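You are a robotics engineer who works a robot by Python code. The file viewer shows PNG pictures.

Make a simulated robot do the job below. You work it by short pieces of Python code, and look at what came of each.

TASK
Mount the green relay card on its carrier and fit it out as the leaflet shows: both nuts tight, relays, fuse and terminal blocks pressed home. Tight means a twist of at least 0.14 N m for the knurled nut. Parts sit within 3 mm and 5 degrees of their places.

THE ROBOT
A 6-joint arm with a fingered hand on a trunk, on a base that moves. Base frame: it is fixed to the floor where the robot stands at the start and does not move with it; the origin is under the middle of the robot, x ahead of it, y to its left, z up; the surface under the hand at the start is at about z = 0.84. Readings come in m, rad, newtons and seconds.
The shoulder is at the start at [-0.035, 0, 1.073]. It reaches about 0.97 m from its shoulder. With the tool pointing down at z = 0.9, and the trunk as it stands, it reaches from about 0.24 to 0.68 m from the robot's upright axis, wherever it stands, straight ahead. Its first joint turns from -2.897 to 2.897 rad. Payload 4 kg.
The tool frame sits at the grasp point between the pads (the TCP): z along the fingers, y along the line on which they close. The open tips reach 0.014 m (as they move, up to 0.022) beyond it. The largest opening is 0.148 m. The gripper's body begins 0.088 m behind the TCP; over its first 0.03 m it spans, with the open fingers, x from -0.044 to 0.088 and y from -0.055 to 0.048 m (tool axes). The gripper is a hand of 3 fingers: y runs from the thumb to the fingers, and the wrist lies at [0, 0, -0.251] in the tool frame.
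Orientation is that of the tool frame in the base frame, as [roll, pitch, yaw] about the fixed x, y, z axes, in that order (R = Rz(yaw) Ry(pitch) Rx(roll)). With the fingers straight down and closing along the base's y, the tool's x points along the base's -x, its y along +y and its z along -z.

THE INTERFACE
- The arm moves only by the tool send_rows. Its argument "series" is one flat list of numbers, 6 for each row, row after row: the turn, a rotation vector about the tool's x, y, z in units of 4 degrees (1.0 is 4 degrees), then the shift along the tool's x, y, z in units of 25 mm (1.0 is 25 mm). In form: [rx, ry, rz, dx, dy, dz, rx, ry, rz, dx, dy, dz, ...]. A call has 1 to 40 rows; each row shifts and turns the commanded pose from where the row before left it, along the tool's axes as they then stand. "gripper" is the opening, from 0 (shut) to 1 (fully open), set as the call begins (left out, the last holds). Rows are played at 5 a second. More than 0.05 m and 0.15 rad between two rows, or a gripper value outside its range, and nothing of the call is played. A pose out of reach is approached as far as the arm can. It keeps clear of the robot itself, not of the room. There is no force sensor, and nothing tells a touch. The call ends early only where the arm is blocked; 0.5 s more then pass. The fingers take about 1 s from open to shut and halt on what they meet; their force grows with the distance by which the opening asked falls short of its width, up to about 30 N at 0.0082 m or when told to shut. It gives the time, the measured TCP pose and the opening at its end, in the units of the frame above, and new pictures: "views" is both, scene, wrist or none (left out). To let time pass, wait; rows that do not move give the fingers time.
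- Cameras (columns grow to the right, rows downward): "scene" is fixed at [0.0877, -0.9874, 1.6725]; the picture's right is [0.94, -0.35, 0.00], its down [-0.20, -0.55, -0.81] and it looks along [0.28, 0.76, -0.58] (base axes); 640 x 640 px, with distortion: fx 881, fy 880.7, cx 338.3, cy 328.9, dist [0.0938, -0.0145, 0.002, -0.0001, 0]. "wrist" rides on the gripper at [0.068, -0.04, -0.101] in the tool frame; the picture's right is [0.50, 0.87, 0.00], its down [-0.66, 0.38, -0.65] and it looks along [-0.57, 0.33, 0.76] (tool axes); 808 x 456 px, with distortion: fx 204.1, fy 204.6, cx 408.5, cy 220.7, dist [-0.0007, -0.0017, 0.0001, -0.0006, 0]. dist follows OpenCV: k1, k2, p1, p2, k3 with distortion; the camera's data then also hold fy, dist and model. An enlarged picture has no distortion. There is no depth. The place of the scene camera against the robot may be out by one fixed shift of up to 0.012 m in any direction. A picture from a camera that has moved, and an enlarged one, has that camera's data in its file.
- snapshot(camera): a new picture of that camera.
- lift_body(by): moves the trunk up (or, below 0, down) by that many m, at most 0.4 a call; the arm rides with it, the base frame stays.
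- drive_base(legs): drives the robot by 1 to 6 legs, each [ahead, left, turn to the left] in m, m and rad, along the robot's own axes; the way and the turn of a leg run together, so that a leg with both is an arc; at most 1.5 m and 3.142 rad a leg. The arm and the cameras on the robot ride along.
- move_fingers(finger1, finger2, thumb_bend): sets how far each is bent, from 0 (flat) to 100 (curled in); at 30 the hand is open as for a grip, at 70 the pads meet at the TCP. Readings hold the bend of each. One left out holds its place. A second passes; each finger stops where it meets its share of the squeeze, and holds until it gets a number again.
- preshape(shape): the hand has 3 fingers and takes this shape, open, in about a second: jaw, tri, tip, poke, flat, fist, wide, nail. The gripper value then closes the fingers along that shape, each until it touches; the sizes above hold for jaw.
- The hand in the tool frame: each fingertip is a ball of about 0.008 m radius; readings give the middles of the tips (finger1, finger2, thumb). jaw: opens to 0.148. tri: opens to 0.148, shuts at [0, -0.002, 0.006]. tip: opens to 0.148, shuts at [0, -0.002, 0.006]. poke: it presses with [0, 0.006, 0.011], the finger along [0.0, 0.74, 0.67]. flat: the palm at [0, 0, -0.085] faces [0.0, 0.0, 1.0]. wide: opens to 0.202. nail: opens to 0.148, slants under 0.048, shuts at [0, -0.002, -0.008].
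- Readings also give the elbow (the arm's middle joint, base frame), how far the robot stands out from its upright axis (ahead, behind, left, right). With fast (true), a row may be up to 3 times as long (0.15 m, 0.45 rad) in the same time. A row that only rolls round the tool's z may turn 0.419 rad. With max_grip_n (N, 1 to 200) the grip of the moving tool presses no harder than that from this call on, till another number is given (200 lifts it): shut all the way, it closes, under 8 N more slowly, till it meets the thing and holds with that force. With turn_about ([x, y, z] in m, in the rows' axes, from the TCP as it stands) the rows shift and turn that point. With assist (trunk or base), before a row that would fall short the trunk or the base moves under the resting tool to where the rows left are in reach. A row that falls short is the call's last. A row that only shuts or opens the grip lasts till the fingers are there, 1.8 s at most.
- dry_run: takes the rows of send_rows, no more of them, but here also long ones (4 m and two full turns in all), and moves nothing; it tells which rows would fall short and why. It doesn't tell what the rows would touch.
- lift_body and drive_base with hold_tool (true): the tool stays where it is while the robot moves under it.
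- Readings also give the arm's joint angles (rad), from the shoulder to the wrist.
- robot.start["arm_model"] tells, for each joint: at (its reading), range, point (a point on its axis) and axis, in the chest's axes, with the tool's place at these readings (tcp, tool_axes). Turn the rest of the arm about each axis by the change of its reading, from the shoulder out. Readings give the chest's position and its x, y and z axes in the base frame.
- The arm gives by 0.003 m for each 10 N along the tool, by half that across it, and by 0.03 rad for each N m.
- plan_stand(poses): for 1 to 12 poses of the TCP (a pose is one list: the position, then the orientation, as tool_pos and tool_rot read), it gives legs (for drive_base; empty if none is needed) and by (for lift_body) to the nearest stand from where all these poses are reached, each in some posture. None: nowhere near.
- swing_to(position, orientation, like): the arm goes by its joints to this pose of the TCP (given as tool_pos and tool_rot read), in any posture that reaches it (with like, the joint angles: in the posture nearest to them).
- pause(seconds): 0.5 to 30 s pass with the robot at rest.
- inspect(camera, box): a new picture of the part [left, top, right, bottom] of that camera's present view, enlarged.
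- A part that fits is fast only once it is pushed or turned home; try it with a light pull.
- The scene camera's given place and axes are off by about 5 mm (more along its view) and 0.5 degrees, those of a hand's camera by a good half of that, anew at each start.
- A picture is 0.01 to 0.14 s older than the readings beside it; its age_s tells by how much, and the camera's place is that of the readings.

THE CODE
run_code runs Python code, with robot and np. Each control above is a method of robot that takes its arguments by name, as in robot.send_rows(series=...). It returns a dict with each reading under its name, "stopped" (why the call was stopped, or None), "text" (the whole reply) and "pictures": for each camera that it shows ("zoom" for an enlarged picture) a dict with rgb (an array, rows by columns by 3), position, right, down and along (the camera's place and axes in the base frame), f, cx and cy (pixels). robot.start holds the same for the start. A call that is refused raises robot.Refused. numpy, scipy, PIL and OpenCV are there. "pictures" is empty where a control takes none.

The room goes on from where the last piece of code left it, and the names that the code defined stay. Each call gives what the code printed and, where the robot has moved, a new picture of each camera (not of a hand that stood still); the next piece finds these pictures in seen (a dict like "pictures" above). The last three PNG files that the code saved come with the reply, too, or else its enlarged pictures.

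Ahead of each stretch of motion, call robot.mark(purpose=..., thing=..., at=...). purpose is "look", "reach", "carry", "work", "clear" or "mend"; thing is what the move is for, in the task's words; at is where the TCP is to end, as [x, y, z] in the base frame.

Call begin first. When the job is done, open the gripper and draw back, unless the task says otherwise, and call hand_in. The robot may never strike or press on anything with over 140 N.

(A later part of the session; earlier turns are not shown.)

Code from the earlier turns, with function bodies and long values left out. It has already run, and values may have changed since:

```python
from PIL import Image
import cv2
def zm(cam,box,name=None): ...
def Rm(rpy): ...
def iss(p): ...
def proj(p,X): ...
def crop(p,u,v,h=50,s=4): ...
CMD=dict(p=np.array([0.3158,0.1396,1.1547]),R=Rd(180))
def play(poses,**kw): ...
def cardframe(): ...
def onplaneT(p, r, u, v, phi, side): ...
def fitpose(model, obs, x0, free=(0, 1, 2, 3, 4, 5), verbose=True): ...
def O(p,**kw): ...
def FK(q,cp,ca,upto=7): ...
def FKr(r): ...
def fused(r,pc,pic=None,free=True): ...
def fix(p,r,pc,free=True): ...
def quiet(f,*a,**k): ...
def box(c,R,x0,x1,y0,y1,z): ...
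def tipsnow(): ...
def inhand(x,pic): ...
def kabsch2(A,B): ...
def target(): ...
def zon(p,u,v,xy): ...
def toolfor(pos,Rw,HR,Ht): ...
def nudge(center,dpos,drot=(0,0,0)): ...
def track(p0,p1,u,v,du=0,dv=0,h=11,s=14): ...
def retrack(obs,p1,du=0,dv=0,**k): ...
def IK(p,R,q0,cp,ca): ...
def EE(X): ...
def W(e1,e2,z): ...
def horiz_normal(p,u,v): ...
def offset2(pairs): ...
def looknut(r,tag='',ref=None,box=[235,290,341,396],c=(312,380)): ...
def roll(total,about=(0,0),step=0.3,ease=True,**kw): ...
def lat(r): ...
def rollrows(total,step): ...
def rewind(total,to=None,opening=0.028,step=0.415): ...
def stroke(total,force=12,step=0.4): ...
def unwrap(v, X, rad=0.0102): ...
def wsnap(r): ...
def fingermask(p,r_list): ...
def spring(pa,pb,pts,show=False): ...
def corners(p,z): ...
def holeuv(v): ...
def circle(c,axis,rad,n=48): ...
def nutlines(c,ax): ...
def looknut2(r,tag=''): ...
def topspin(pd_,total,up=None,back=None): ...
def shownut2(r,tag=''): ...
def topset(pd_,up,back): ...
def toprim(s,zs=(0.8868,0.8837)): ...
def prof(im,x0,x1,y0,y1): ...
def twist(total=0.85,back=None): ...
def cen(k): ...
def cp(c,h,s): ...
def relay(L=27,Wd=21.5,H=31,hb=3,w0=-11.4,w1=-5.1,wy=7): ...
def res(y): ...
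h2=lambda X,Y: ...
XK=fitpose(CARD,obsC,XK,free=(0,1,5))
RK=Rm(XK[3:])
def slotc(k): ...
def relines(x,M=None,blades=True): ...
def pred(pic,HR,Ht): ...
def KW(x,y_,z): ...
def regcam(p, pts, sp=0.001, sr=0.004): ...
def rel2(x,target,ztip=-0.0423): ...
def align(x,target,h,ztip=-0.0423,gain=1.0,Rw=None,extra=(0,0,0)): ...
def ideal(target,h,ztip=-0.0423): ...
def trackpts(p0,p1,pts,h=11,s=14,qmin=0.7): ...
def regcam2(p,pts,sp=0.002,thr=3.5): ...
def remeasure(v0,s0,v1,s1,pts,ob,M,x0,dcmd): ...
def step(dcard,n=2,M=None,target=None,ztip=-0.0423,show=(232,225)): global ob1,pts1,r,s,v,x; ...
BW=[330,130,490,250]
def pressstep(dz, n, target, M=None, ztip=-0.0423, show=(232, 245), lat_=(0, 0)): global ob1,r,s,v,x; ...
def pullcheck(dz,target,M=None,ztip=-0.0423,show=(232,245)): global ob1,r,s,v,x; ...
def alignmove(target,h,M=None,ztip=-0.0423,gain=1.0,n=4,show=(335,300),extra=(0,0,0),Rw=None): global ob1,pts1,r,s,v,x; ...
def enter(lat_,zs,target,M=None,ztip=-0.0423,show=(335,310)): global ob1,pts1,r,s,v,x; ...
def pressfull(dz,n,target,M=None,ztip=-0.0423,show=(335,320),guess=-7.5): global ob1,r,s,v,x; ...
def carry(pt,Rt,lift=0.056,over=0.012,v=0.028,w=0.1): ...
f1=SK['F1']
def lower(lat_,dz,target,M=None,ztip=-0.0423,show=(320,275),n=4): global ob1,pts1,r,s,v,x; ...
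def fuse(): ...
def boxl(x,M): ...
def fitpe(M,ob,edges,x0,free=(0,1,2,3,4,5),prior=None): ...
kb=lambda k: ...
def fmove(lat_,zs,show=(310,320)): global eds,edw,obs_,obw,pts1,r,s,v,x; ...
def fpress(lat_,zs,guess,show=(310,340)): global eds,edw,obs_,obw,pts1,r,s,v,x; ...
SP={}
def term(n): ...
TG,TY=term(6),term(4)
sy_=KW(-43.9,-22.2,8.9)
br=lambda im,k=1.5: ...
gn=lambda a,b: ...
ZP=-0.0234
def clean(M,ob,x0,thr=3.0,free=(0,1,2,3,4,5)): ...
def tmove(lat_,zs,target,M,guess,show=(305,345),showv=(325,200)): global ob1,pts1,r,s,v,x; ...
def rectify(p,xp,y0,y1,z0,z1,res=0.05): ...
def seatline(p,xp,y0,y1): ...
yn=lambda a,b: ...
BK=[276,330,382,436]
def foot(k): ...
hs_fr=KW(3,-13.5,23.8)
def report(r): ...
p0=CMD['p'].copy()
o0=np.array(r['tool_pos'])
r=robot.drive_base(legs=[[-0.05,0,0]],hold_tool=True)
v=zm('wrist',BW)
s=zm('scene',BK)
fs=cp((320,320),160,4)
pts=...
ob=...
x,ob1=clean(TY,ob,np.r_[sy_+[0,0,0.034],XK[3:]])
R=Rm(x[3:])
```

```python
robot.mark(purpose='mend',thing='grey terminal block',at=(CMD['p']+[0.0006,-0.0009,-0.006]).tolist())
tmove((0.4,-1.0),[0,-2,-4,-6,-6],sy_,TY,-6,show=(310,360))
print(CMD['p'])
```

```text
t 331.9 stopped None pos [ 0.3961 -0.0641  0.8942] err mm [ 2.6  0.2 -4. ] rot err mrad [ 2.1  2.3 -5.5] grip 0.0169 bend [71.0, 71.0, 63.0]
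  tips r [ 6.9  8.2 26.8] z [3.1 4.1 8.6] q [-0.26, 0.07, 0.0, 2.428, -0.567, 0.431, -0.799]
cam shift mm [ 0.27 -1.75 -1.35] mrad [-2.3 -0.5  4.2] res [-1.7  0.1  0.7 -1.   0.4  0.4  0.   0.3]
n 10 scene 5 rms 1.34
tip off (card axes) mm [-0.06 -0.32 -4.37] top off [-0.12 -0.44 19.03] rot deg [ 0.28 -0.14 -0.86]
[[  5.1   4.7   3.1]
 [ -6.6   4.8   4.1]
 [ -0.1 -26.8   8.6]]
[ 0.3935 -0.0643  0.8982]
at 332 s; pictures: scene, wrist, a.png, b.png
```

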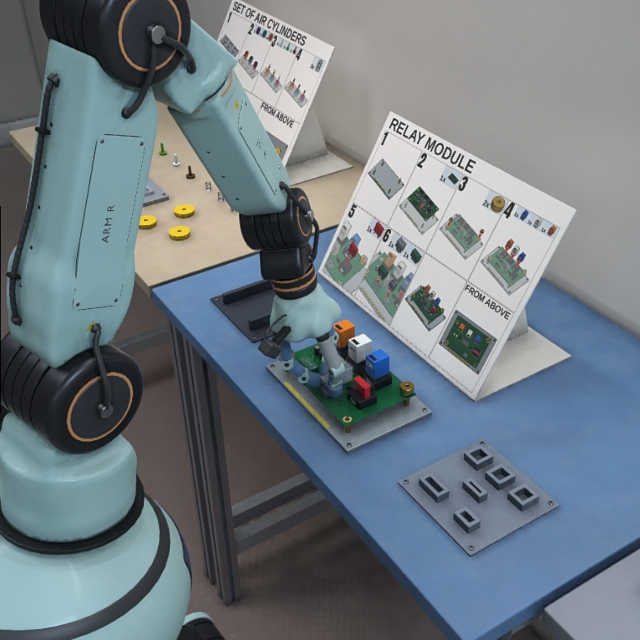

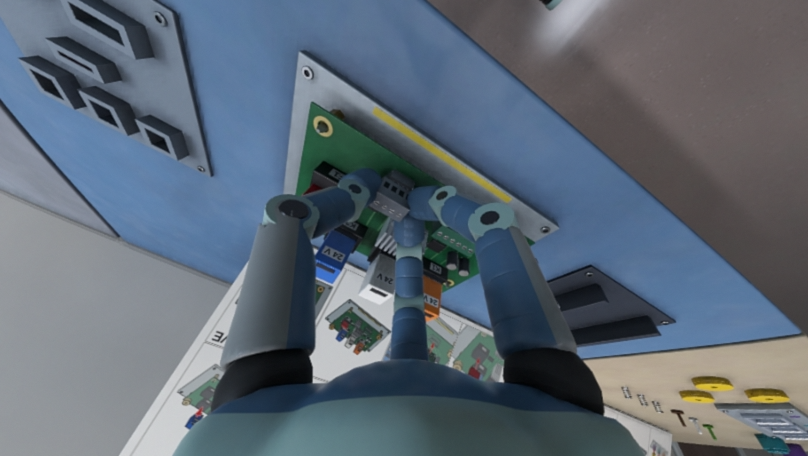

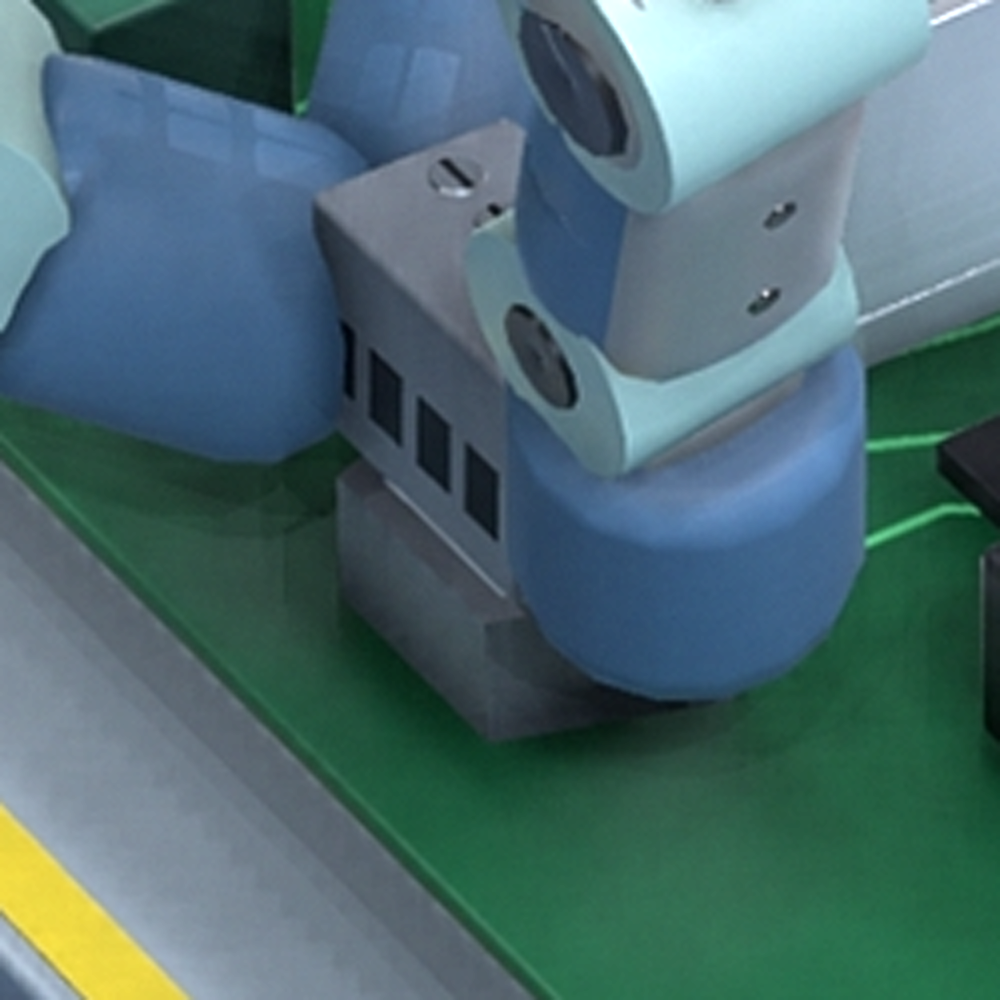

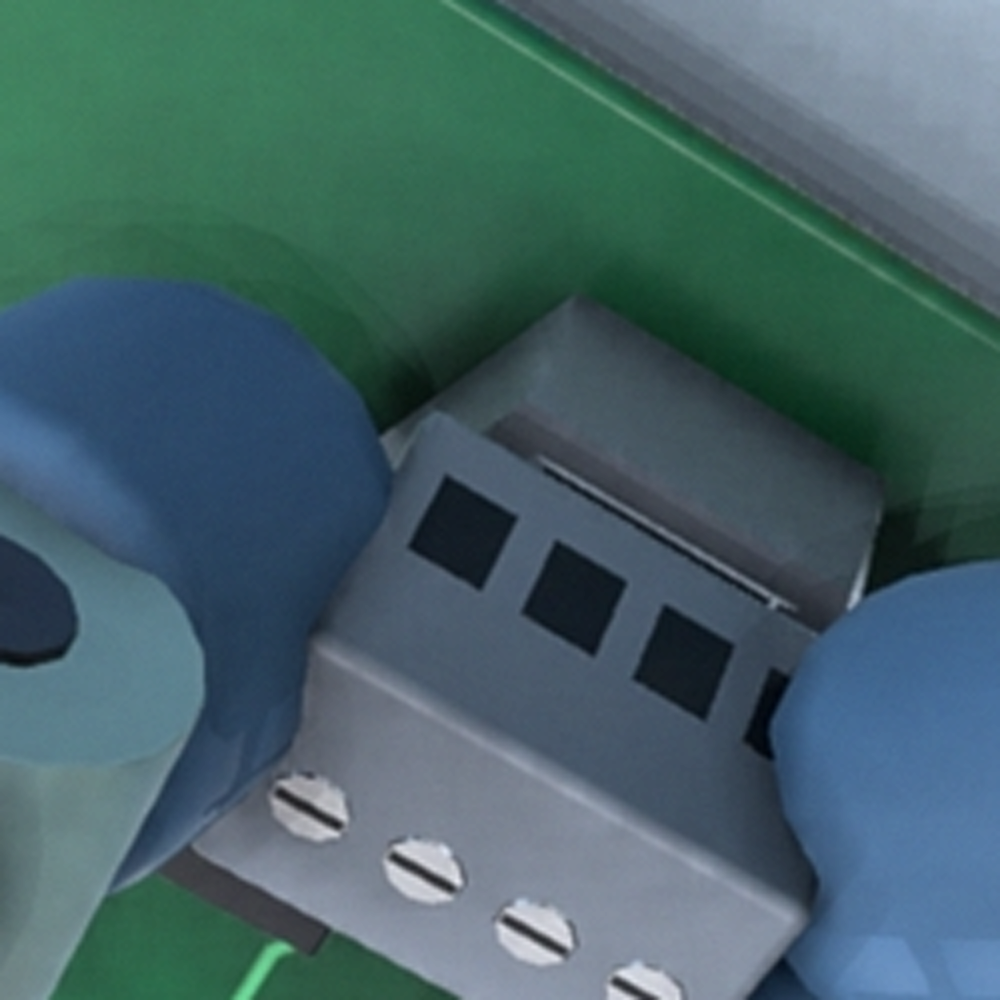

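```python
robot.mark(purpose='work',thing='grey terminal block',at=(CMD['p']+[0,0,-0.004]).tolist())
zneu=CMD['p'][2]-0.003
tmove((-0.2,0.2),[-2,-4,-6,-8,-10,-12,-13.5,-13.5],sy_,TY,-3.0,show=(310,360))
sz=zm('scene',[310,370,350,410]); im=seatline(sz,-50.85,-30,-14.5)
Image.fromarray(br(sz['rgb'])).save('c.png')
print(CMD['p'],zneu);print(r['text'])
```

```text
t 334.0 stopped None pos [ 0.3956 -0.0613  0.8905] err mm [2.3 2.8 5.8] rot err mrad [ -9.4 -12.9  -8.9] grip 0.0172 bend [71.0, 71.0, 63.0]
  tips r [ 6.2  6.7 26.8] z [4.7 4.  8.6] q [-0.274, 0.082, 0.0, 2.431, -0.63, 0.424, -0.728]
cam shift mm [ 0.1  -2.98 -0.77] mrad [-1.6 -0.4  3.5] res [-2.1 -0.6  0.3  0.   0.5  0.1  0.5  0.5]
n 10 scene 5 rms 1.07
tip off (card axes) mm [ 0.28 -0.78 -7.16] top off [-0.65 -0.06 16.22] rot deg [-1.73 -2.3  -1.79]
[[  4.3   4.4   4.7]
 [ -5.7   3.6   4. ]
 [ -0.1 -26.8   8.6]]
edges [24.6, 17.95, 17.5, 12.7, 9.55, 9.05, 0.1]
edges [25.35, 24.7, 18.1, 17.65, 12.85, 9.65, 9.1, 0.1]
[ 0.3933 -0.0641  0.8847] 0.8951851965239446
time: 334.0
tool_pos: [0.3956, -0.0613, 0.8905]
tool_rot: [-2.977, 0.164, -2.901]
grip_width: 0.0172
shape: fingers
bend: [71.0, 71.0, 63.0]
fingertips: [[0.0043, 0.0044, 0.0047], [-0.0057, 0.0036, 0.004], [-0.0001, -0.0268, 0.0086]]
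joint angles: [-0.274, 0.082, 0.0, 2.431, -0.63, 0.424, -0.728]
elbow: [0.1871, -0.1355, 1.4234]
joints allow a turn about the tool's z of: [3.665, -2.269]
trunk travel left (down, up): [-0.225, 0.092]
robot x, y, heading: [0.104, -0.1772, 0.233]
stands out: [0.354, 0.303, 0.355, 0.26]
chest position: [0.0379, -0.1901, 1.0768]
chest axes: [[0.9596, 0.2265, -0.1671], [-0.2298, 0.9732, 0.0001], [0.1627, 0.0383, 0.9859]]
at 334 s; pictures: scene, wrist, a.png, b.png, c.png
```

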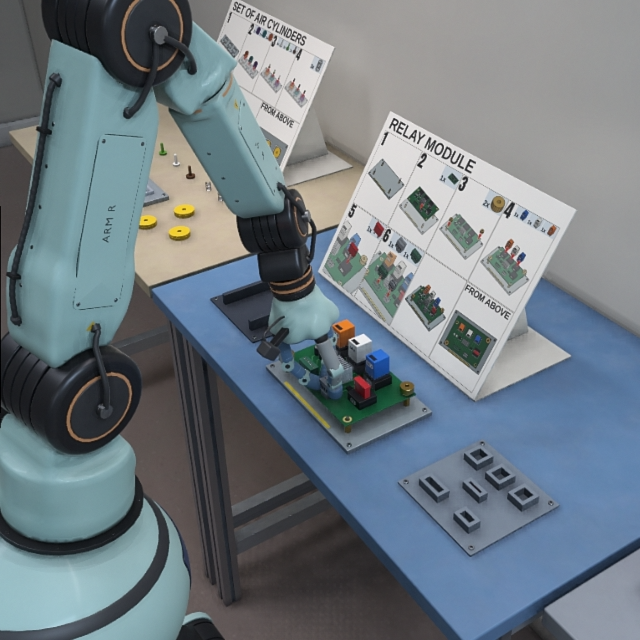

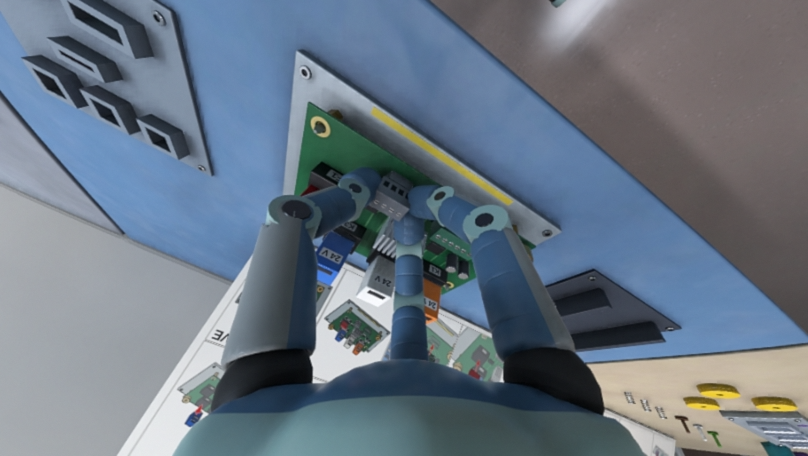

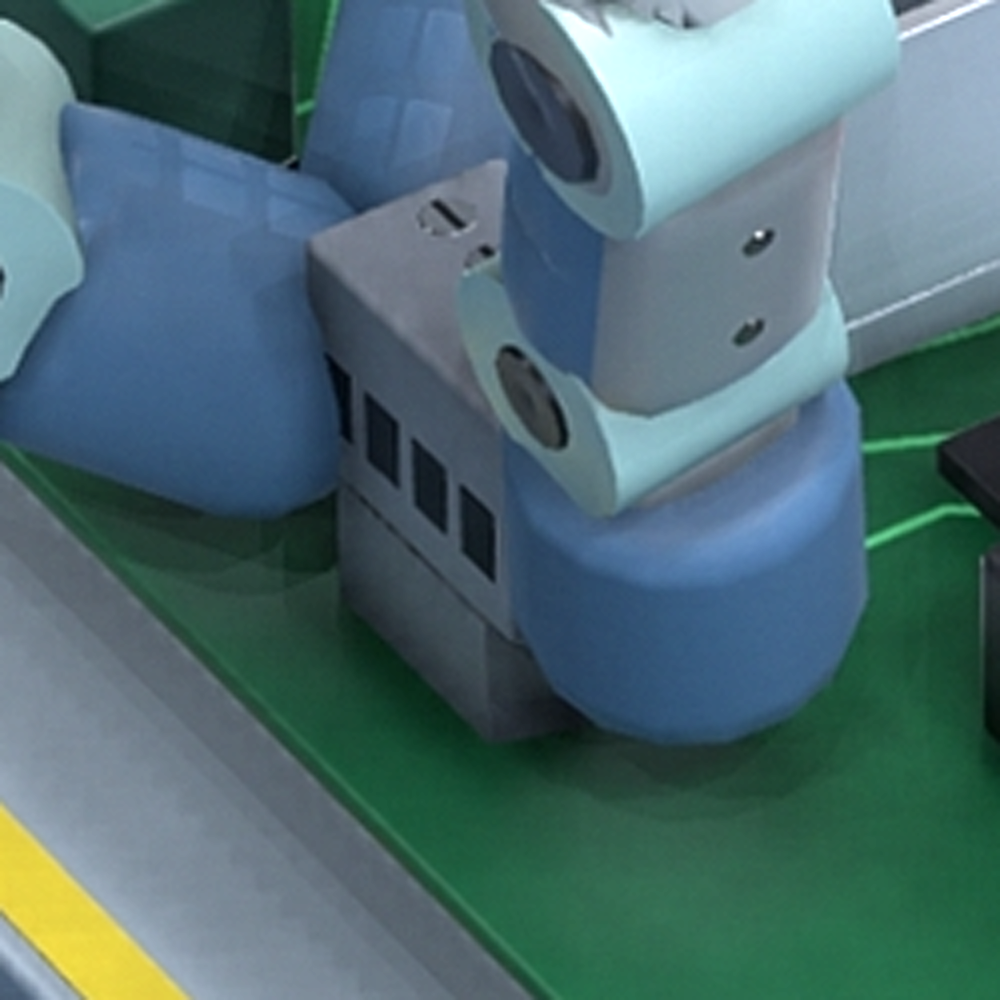

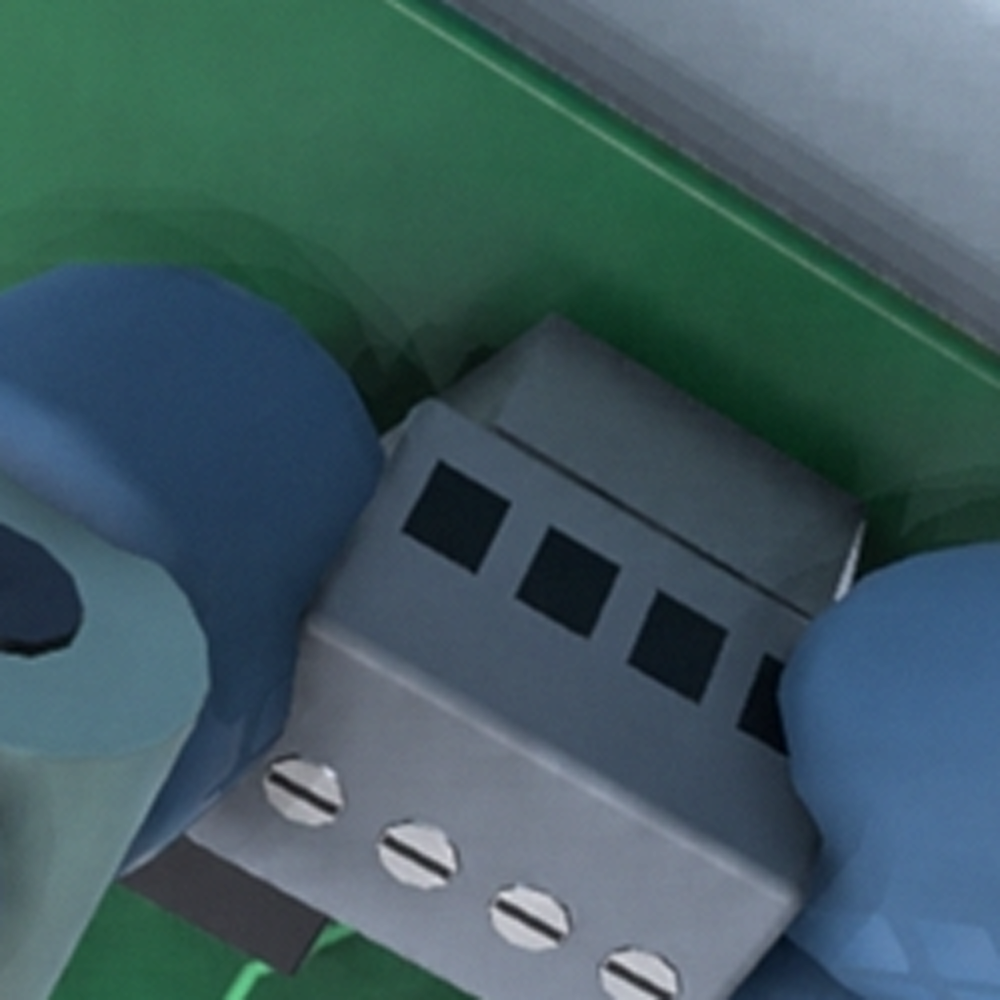

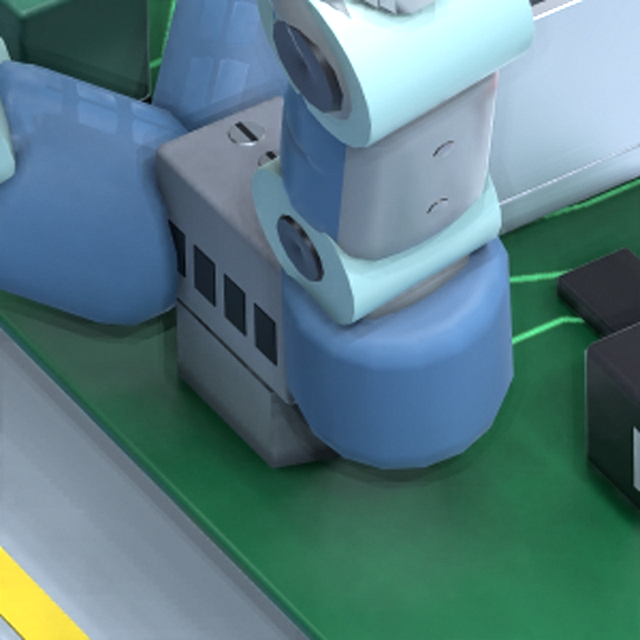

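```python
robot.mark(purpose='work',thing='grey terminal block',at=[CMD['p'][0],CMD['p'][1],zneu+0.001])
d=(zneu+0.001-CMD['p'][2])*1000
tmove((0.0,0.0),[3,6,8.5,10.3,d,d],sy_,TY,0,show=(310,360))
sz=zm('scene',[310,370,350,410]); im=seatline(sz,-50.85,-30,-14.5)
Image.fromarray(br(sz['rgb'])).save('c.png')
print(CMD['p'],zneu)
```

```text
t 335.5 stopped None pos [ 0.3937 -0.0636  0.8939] err mm [ 0.4  0.5 -2.3] rot err mrad [ -1.   -1.5 -10.1] grip 0.0174 bend [70.0, 70.0, 63.0]
  tips r [ 7.8  8.  26.4] z [6.3 6.1 9. ] q [-0.264, 0.073, 0.0, 2.429, -0.585, 0.426, -0.778]
cam shift mm [ 1.97 -2.01 -1.36] mrad [-1.5 -1.4  4.2] res [-1.9 -0.3  0.4 -0.6  0.7  0.3  0.1  0.6]
n 10 scene 5 rms 1.12
tip off (card axes) mm [ 0.04 -0.2  -7.44] top off [-0.41  0.06 15.95] rot deg [-0.62 -1.09 -0.66]
[[  5.9   5.1   6.3]
 [ -5.7   5.6   6.1]
 [ -0.1 -26.4   9. ]]
edges [24.55, 17.95, 17.5, 12.75, 9.55, 9.1, 1.5, 0.05]
edges [25.45, 25.1, 24.7, 18.1, 17.7, 12.9, 9.7, 9.1, 1.7, 0.1]
[ 0.3933 -0.0641  0.8962] 0.8951851965239446
at 336 s; pictures: scene, wrist, a.png, b.png, c.png
```

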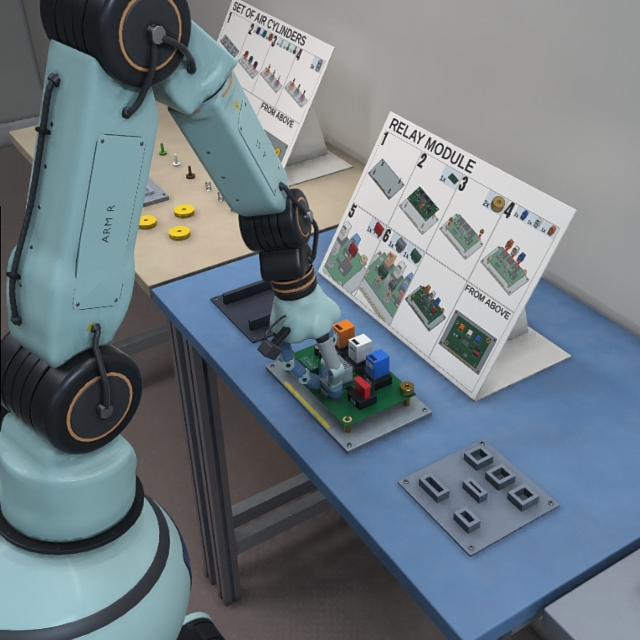

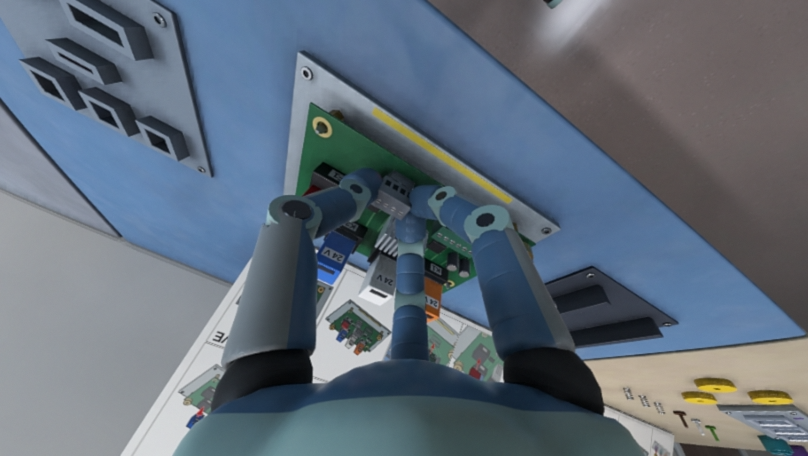

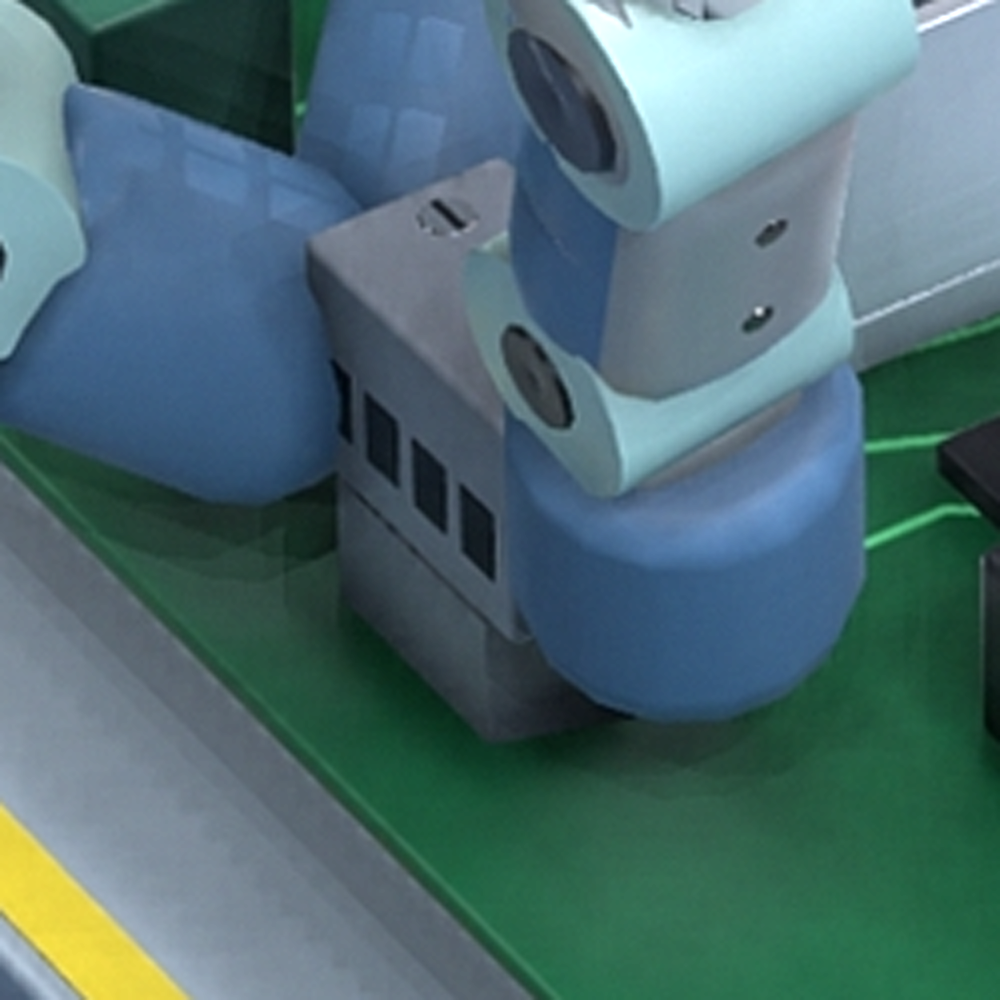

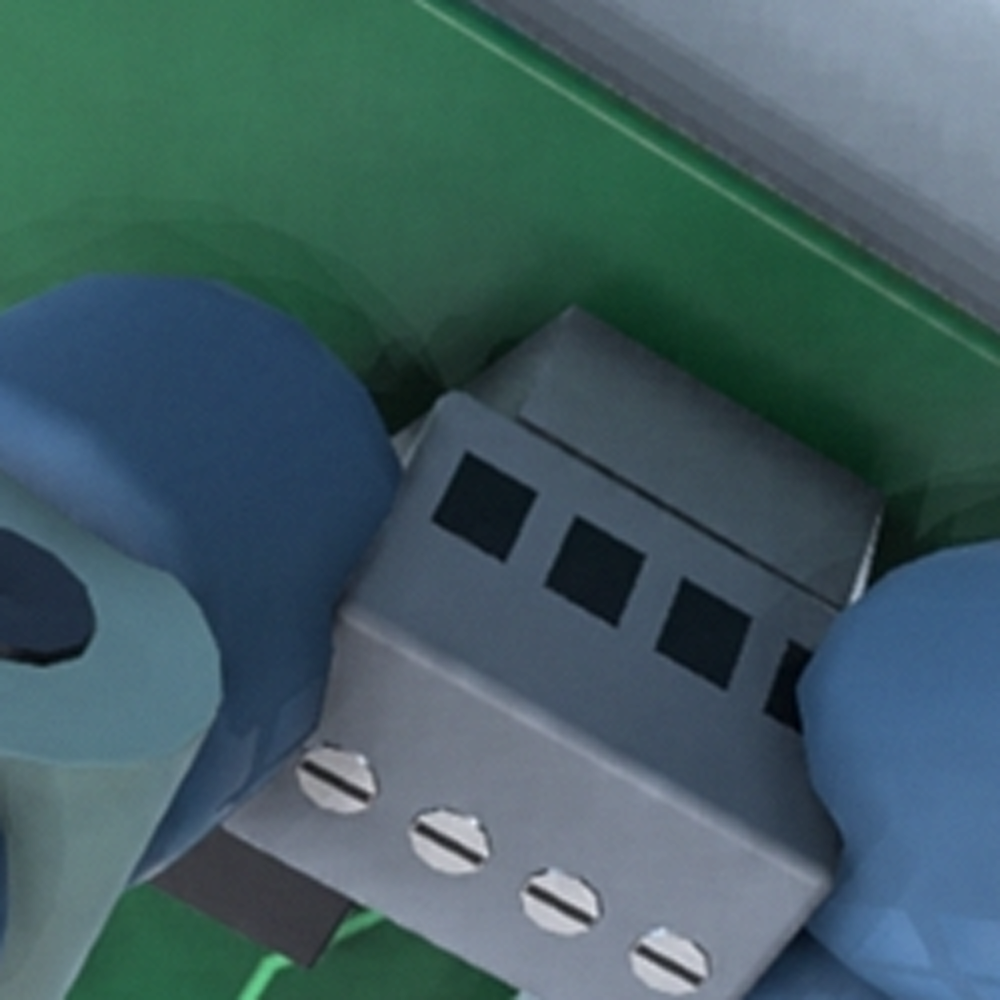

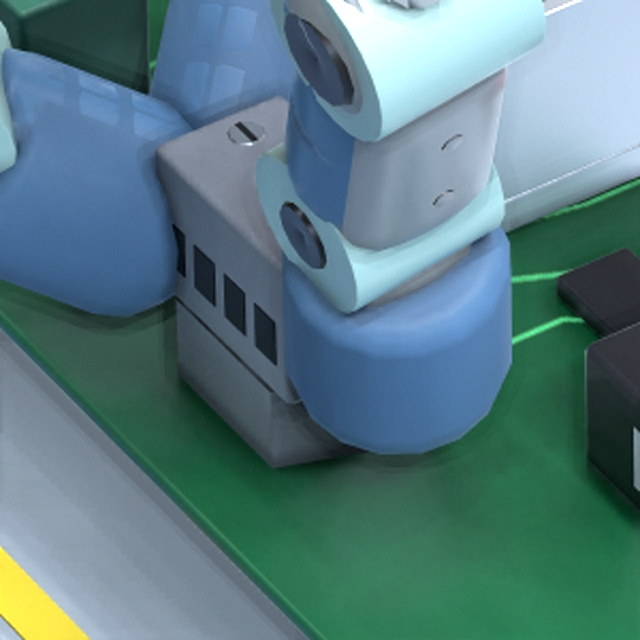

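```python
robot.mark(purpose='work',thing='grey terminal block',at=(CMD['p']+[0,0,0.0013]).tolist())
tmove((0.0,0.0),[0.7,1.3,1.3],sy_,TY,0,show=(310,360))
sz=zm('scene',[310,370,350,410]); im=seatline(sz,-50.85,-30,-14.5)
Image.fromarray(br(sz['rgb'])).save('c.png')
```

```text
t 336.2 stopped None pos [ 0.3937 -0.0637  0.8942] err mm [ 0.4  0.4 -3.3] rot err mrad [ -0.3  -0.3 -11. ] grip 0.0174 bend [70.0, 70.0, 63.0]
  tips r [ 8.3  7.7 26.4] z [6.3 6.2 9. ] q [-0.262, 0.072, 0.0, 2.429, -0.579, 0.428, -0.785]
cam shift mm [ 1.86 -1.65 -1.94] mrad [-2.  -1.2  5.7] res [-2.2 -0.3  0.4 -0.8  0.7  0.4  0.1  0.6]
n 10 scene 5 rms 1.11
tip off (card axes) mm [ 0.11 -0.28 -7.39] top off [-0.45  0.06 16.  ] rot deg [-0.82 -1.39 -0.8 ]
[[  6.3   5.4   6.3]
 [ -5.5   5.4   6.2]
 [ -0.1 -26.4   9. ]]
edges [25.25, 24.55, 17.95, 17.5, 12.75, 9.55, 9.05, 1.7, 0.05]
edges [25.35, 24.65, 18.1, 12.9, 9.7, 9.1, 1.9, 0.15]
at 336 s; pictures: scene, wrist, a.png, b.png, c.png
```

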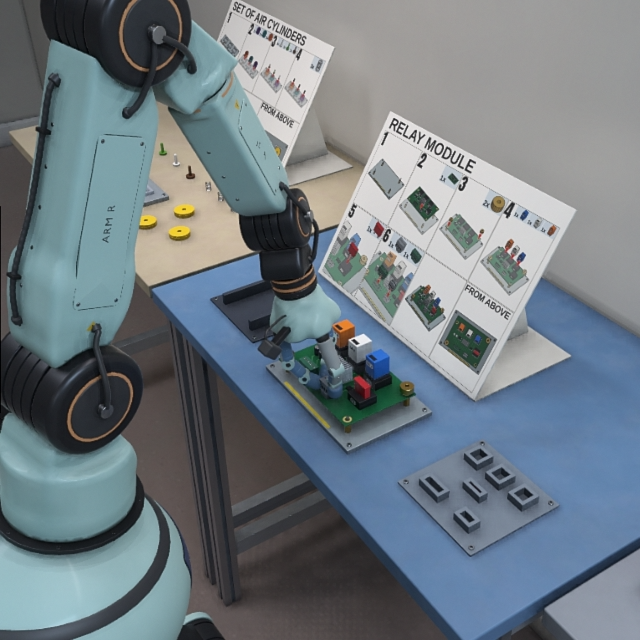

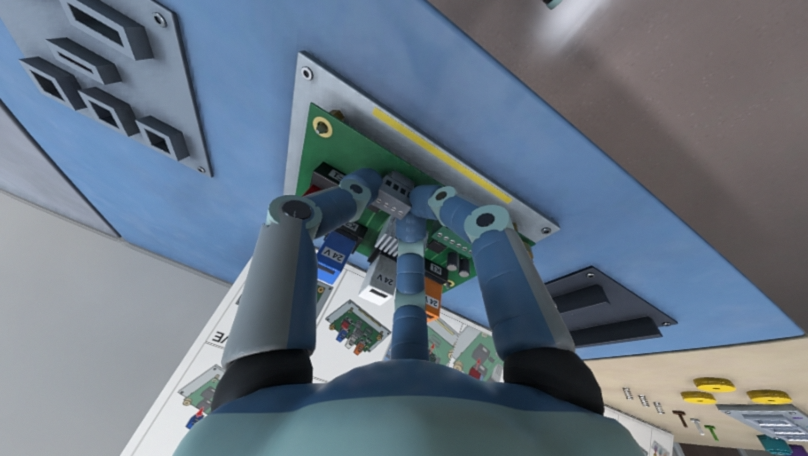

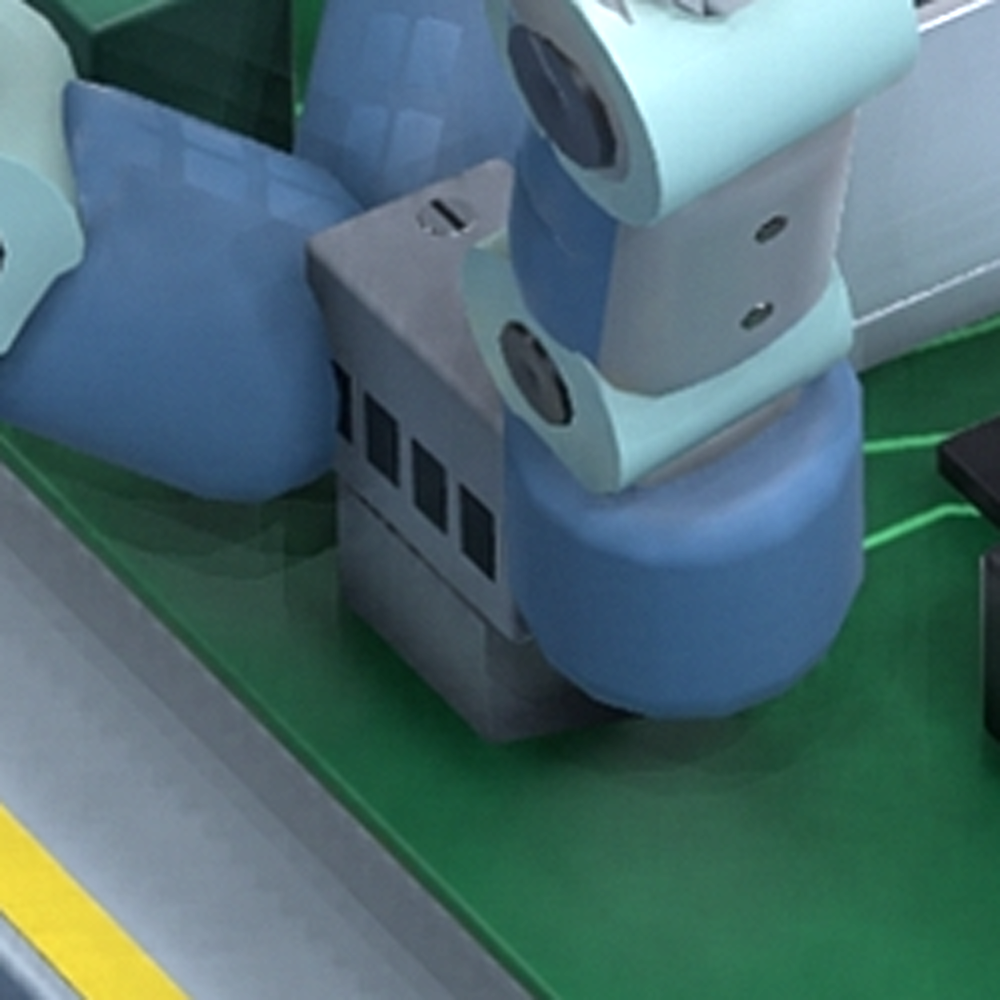

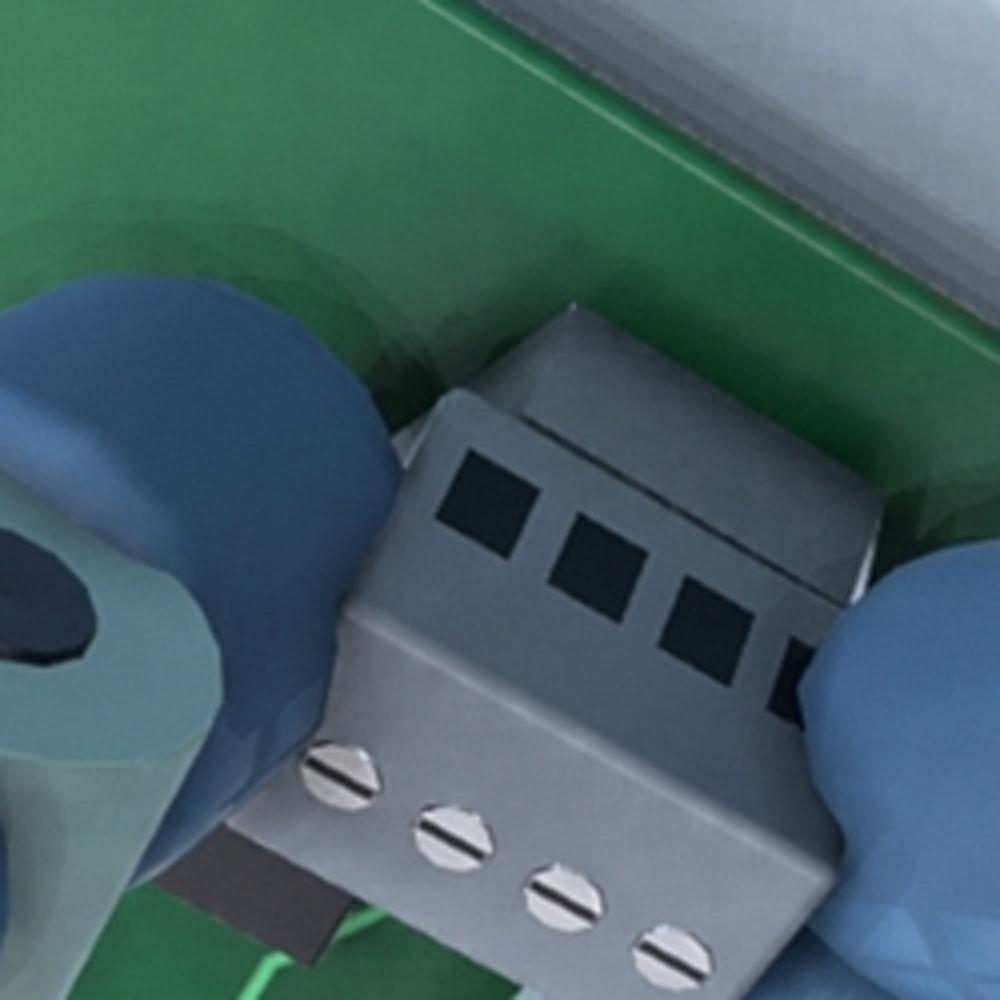

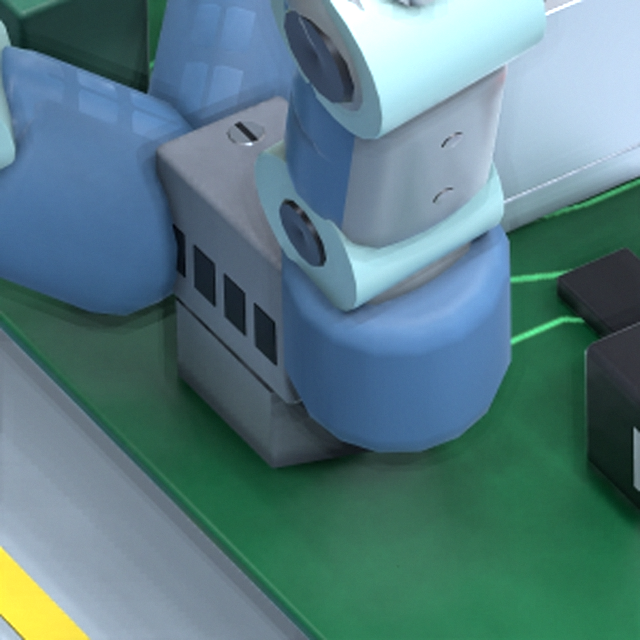

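```python
robot.mark(purpose='clear',thing='grey terminal block',at=(CMD['p']+[0,0,0.06]).tolist())
r=report(robot.move_fingers(finger1=68,finger2=68,thumb_bend=57))
print(np.array(r['fingertips'])*1000)
s=zm('scene',BK);Image.fromarray(br(crop(s,320,340,160,4))).save('a.png')
v=zm('wrist',BW);Image.fromarray(br(crop(v,345,230,150,3))).save('b.png')
import linecache
ks=[k for k in linecache.cache if k.startswith('code')];print(len(ks),ks[-3:])
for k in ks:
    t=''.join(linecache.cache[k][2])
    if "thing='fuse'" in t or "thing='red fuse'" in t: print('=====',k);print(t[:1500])
```

```text
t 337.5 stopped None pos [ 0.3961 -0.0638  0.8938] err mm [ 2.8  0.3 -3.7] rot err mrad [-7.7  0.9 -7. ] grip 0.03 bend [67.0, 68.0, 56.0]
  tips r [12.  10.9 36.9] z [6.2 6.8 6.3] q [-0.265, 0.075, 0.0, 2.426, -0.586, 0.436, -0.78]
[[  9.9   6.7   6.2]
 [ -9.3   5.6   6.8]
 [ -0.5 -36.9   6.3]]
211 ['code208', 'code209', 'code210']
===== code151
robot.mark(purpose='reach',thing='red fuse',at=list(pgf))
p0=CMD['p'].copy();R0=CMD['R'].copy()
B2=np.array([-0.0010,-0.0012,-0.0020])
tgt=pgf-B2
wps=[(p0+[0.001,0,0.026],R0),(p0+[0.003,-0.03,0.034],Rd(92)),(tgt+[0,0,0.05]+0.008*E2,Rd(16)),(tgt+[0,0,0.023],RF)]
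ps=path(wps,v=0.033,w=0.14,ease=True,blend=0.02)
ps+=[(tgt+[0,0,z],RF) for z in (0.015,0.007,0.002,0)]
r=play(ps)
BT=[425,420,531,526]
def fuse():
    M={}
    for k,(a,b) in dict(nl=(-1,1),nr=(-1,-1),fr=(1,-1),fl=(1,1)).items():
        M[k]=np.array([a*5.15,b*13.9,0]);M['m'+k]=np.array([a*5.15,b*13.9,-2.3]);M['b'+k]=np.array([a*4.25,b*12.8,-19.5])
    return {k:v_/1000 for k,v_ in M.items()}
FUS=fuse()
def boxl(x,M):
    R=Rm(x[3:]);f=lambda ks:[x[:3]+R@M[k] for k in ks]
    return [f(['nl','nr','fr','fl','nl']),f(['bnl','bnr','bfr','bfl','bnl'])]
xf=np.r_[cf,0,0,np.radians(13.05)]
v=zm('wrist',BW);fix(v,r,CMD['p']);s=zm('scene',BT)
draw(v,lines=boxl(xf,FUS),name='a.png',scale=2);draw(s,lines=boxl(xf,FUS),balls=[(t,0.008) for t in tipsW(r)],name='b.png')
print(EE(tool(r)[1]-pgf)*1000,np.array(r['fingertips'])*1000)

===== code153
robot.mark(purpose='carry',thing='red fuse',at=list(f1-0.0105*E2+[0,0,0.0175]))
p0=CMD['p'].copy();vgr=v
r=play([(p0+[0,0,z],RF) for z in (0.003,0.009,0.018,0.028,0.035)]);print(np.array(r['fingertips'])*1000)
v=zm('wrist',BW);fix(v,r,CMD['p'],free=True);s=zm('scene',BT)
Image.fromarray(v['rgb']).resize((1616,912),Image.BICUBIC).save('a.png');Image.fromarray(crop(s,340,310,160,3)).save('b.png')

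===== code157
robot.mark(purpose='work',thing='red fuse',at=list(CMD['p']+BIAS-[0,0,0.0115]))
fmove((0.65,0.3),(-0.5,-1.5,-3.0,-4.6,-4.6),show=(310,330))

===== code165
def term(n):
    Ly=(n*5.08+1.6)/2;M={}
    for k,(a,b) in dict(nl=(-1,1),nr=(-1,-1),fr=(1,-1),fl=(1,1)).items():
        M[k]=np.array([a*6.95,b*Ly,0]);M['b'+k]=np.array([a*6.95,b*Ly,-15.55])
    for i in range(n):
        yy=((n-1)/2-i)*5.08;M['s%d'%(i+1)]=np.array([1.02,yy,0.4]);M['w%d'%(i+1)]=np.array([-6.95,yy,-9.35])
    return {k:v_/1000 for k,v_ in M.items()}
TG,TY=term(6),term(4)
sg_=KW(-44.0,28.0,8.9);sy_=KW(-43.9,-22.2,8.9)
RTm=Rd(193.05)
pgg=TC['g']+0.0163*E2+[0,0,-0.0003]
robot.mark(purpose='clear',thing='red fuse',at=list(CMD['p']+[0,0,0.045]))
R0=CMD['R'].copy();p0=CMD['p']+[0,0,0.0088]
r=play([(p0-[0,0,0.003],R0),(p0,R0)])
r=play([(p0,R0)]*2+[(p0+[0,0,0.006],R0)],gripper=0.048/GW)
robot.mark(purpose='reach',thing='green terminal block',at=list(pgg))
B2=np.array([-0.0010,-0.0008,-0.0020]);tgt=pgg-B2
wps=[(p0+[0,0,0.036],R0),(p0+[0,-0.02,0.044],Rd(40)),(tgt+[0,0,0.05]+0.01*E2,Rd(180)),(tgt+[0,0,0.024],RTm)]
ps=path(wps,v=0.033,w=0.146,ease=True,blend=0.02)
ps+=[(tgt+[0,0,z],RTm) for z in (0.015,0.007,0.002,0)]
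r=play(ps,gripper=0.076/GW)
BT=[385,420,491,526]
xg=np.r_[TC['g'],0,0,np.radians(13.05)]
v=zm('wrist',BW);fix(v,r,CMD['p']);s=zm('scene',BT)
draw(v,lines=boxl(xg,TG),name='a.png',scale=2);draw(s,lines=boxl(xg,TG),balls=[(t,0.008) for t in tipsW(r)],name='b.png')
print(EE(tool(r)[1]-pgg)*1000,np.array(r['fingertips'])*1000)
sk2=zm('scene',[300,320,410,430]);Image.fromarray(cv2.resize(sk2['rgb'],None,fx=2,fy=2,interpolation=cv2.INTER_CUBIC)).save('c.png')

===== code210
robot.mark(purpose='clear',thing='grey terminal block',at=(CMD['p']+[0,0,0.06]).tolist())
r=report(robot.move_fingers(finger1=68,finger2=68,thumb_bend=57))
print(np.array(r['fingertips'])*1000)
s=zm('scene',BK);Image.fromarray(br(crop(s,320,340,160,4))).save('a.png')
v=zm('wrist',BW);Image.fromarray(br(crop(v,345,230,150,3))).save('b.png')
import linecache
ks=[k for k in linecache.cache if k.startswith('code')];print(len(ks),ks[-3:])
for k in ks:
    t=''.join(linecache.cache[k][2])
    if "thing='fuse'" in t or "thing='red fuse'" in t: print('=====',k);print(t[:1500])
at 337 s; pictures: scene, wrist, a.png, b.png
```

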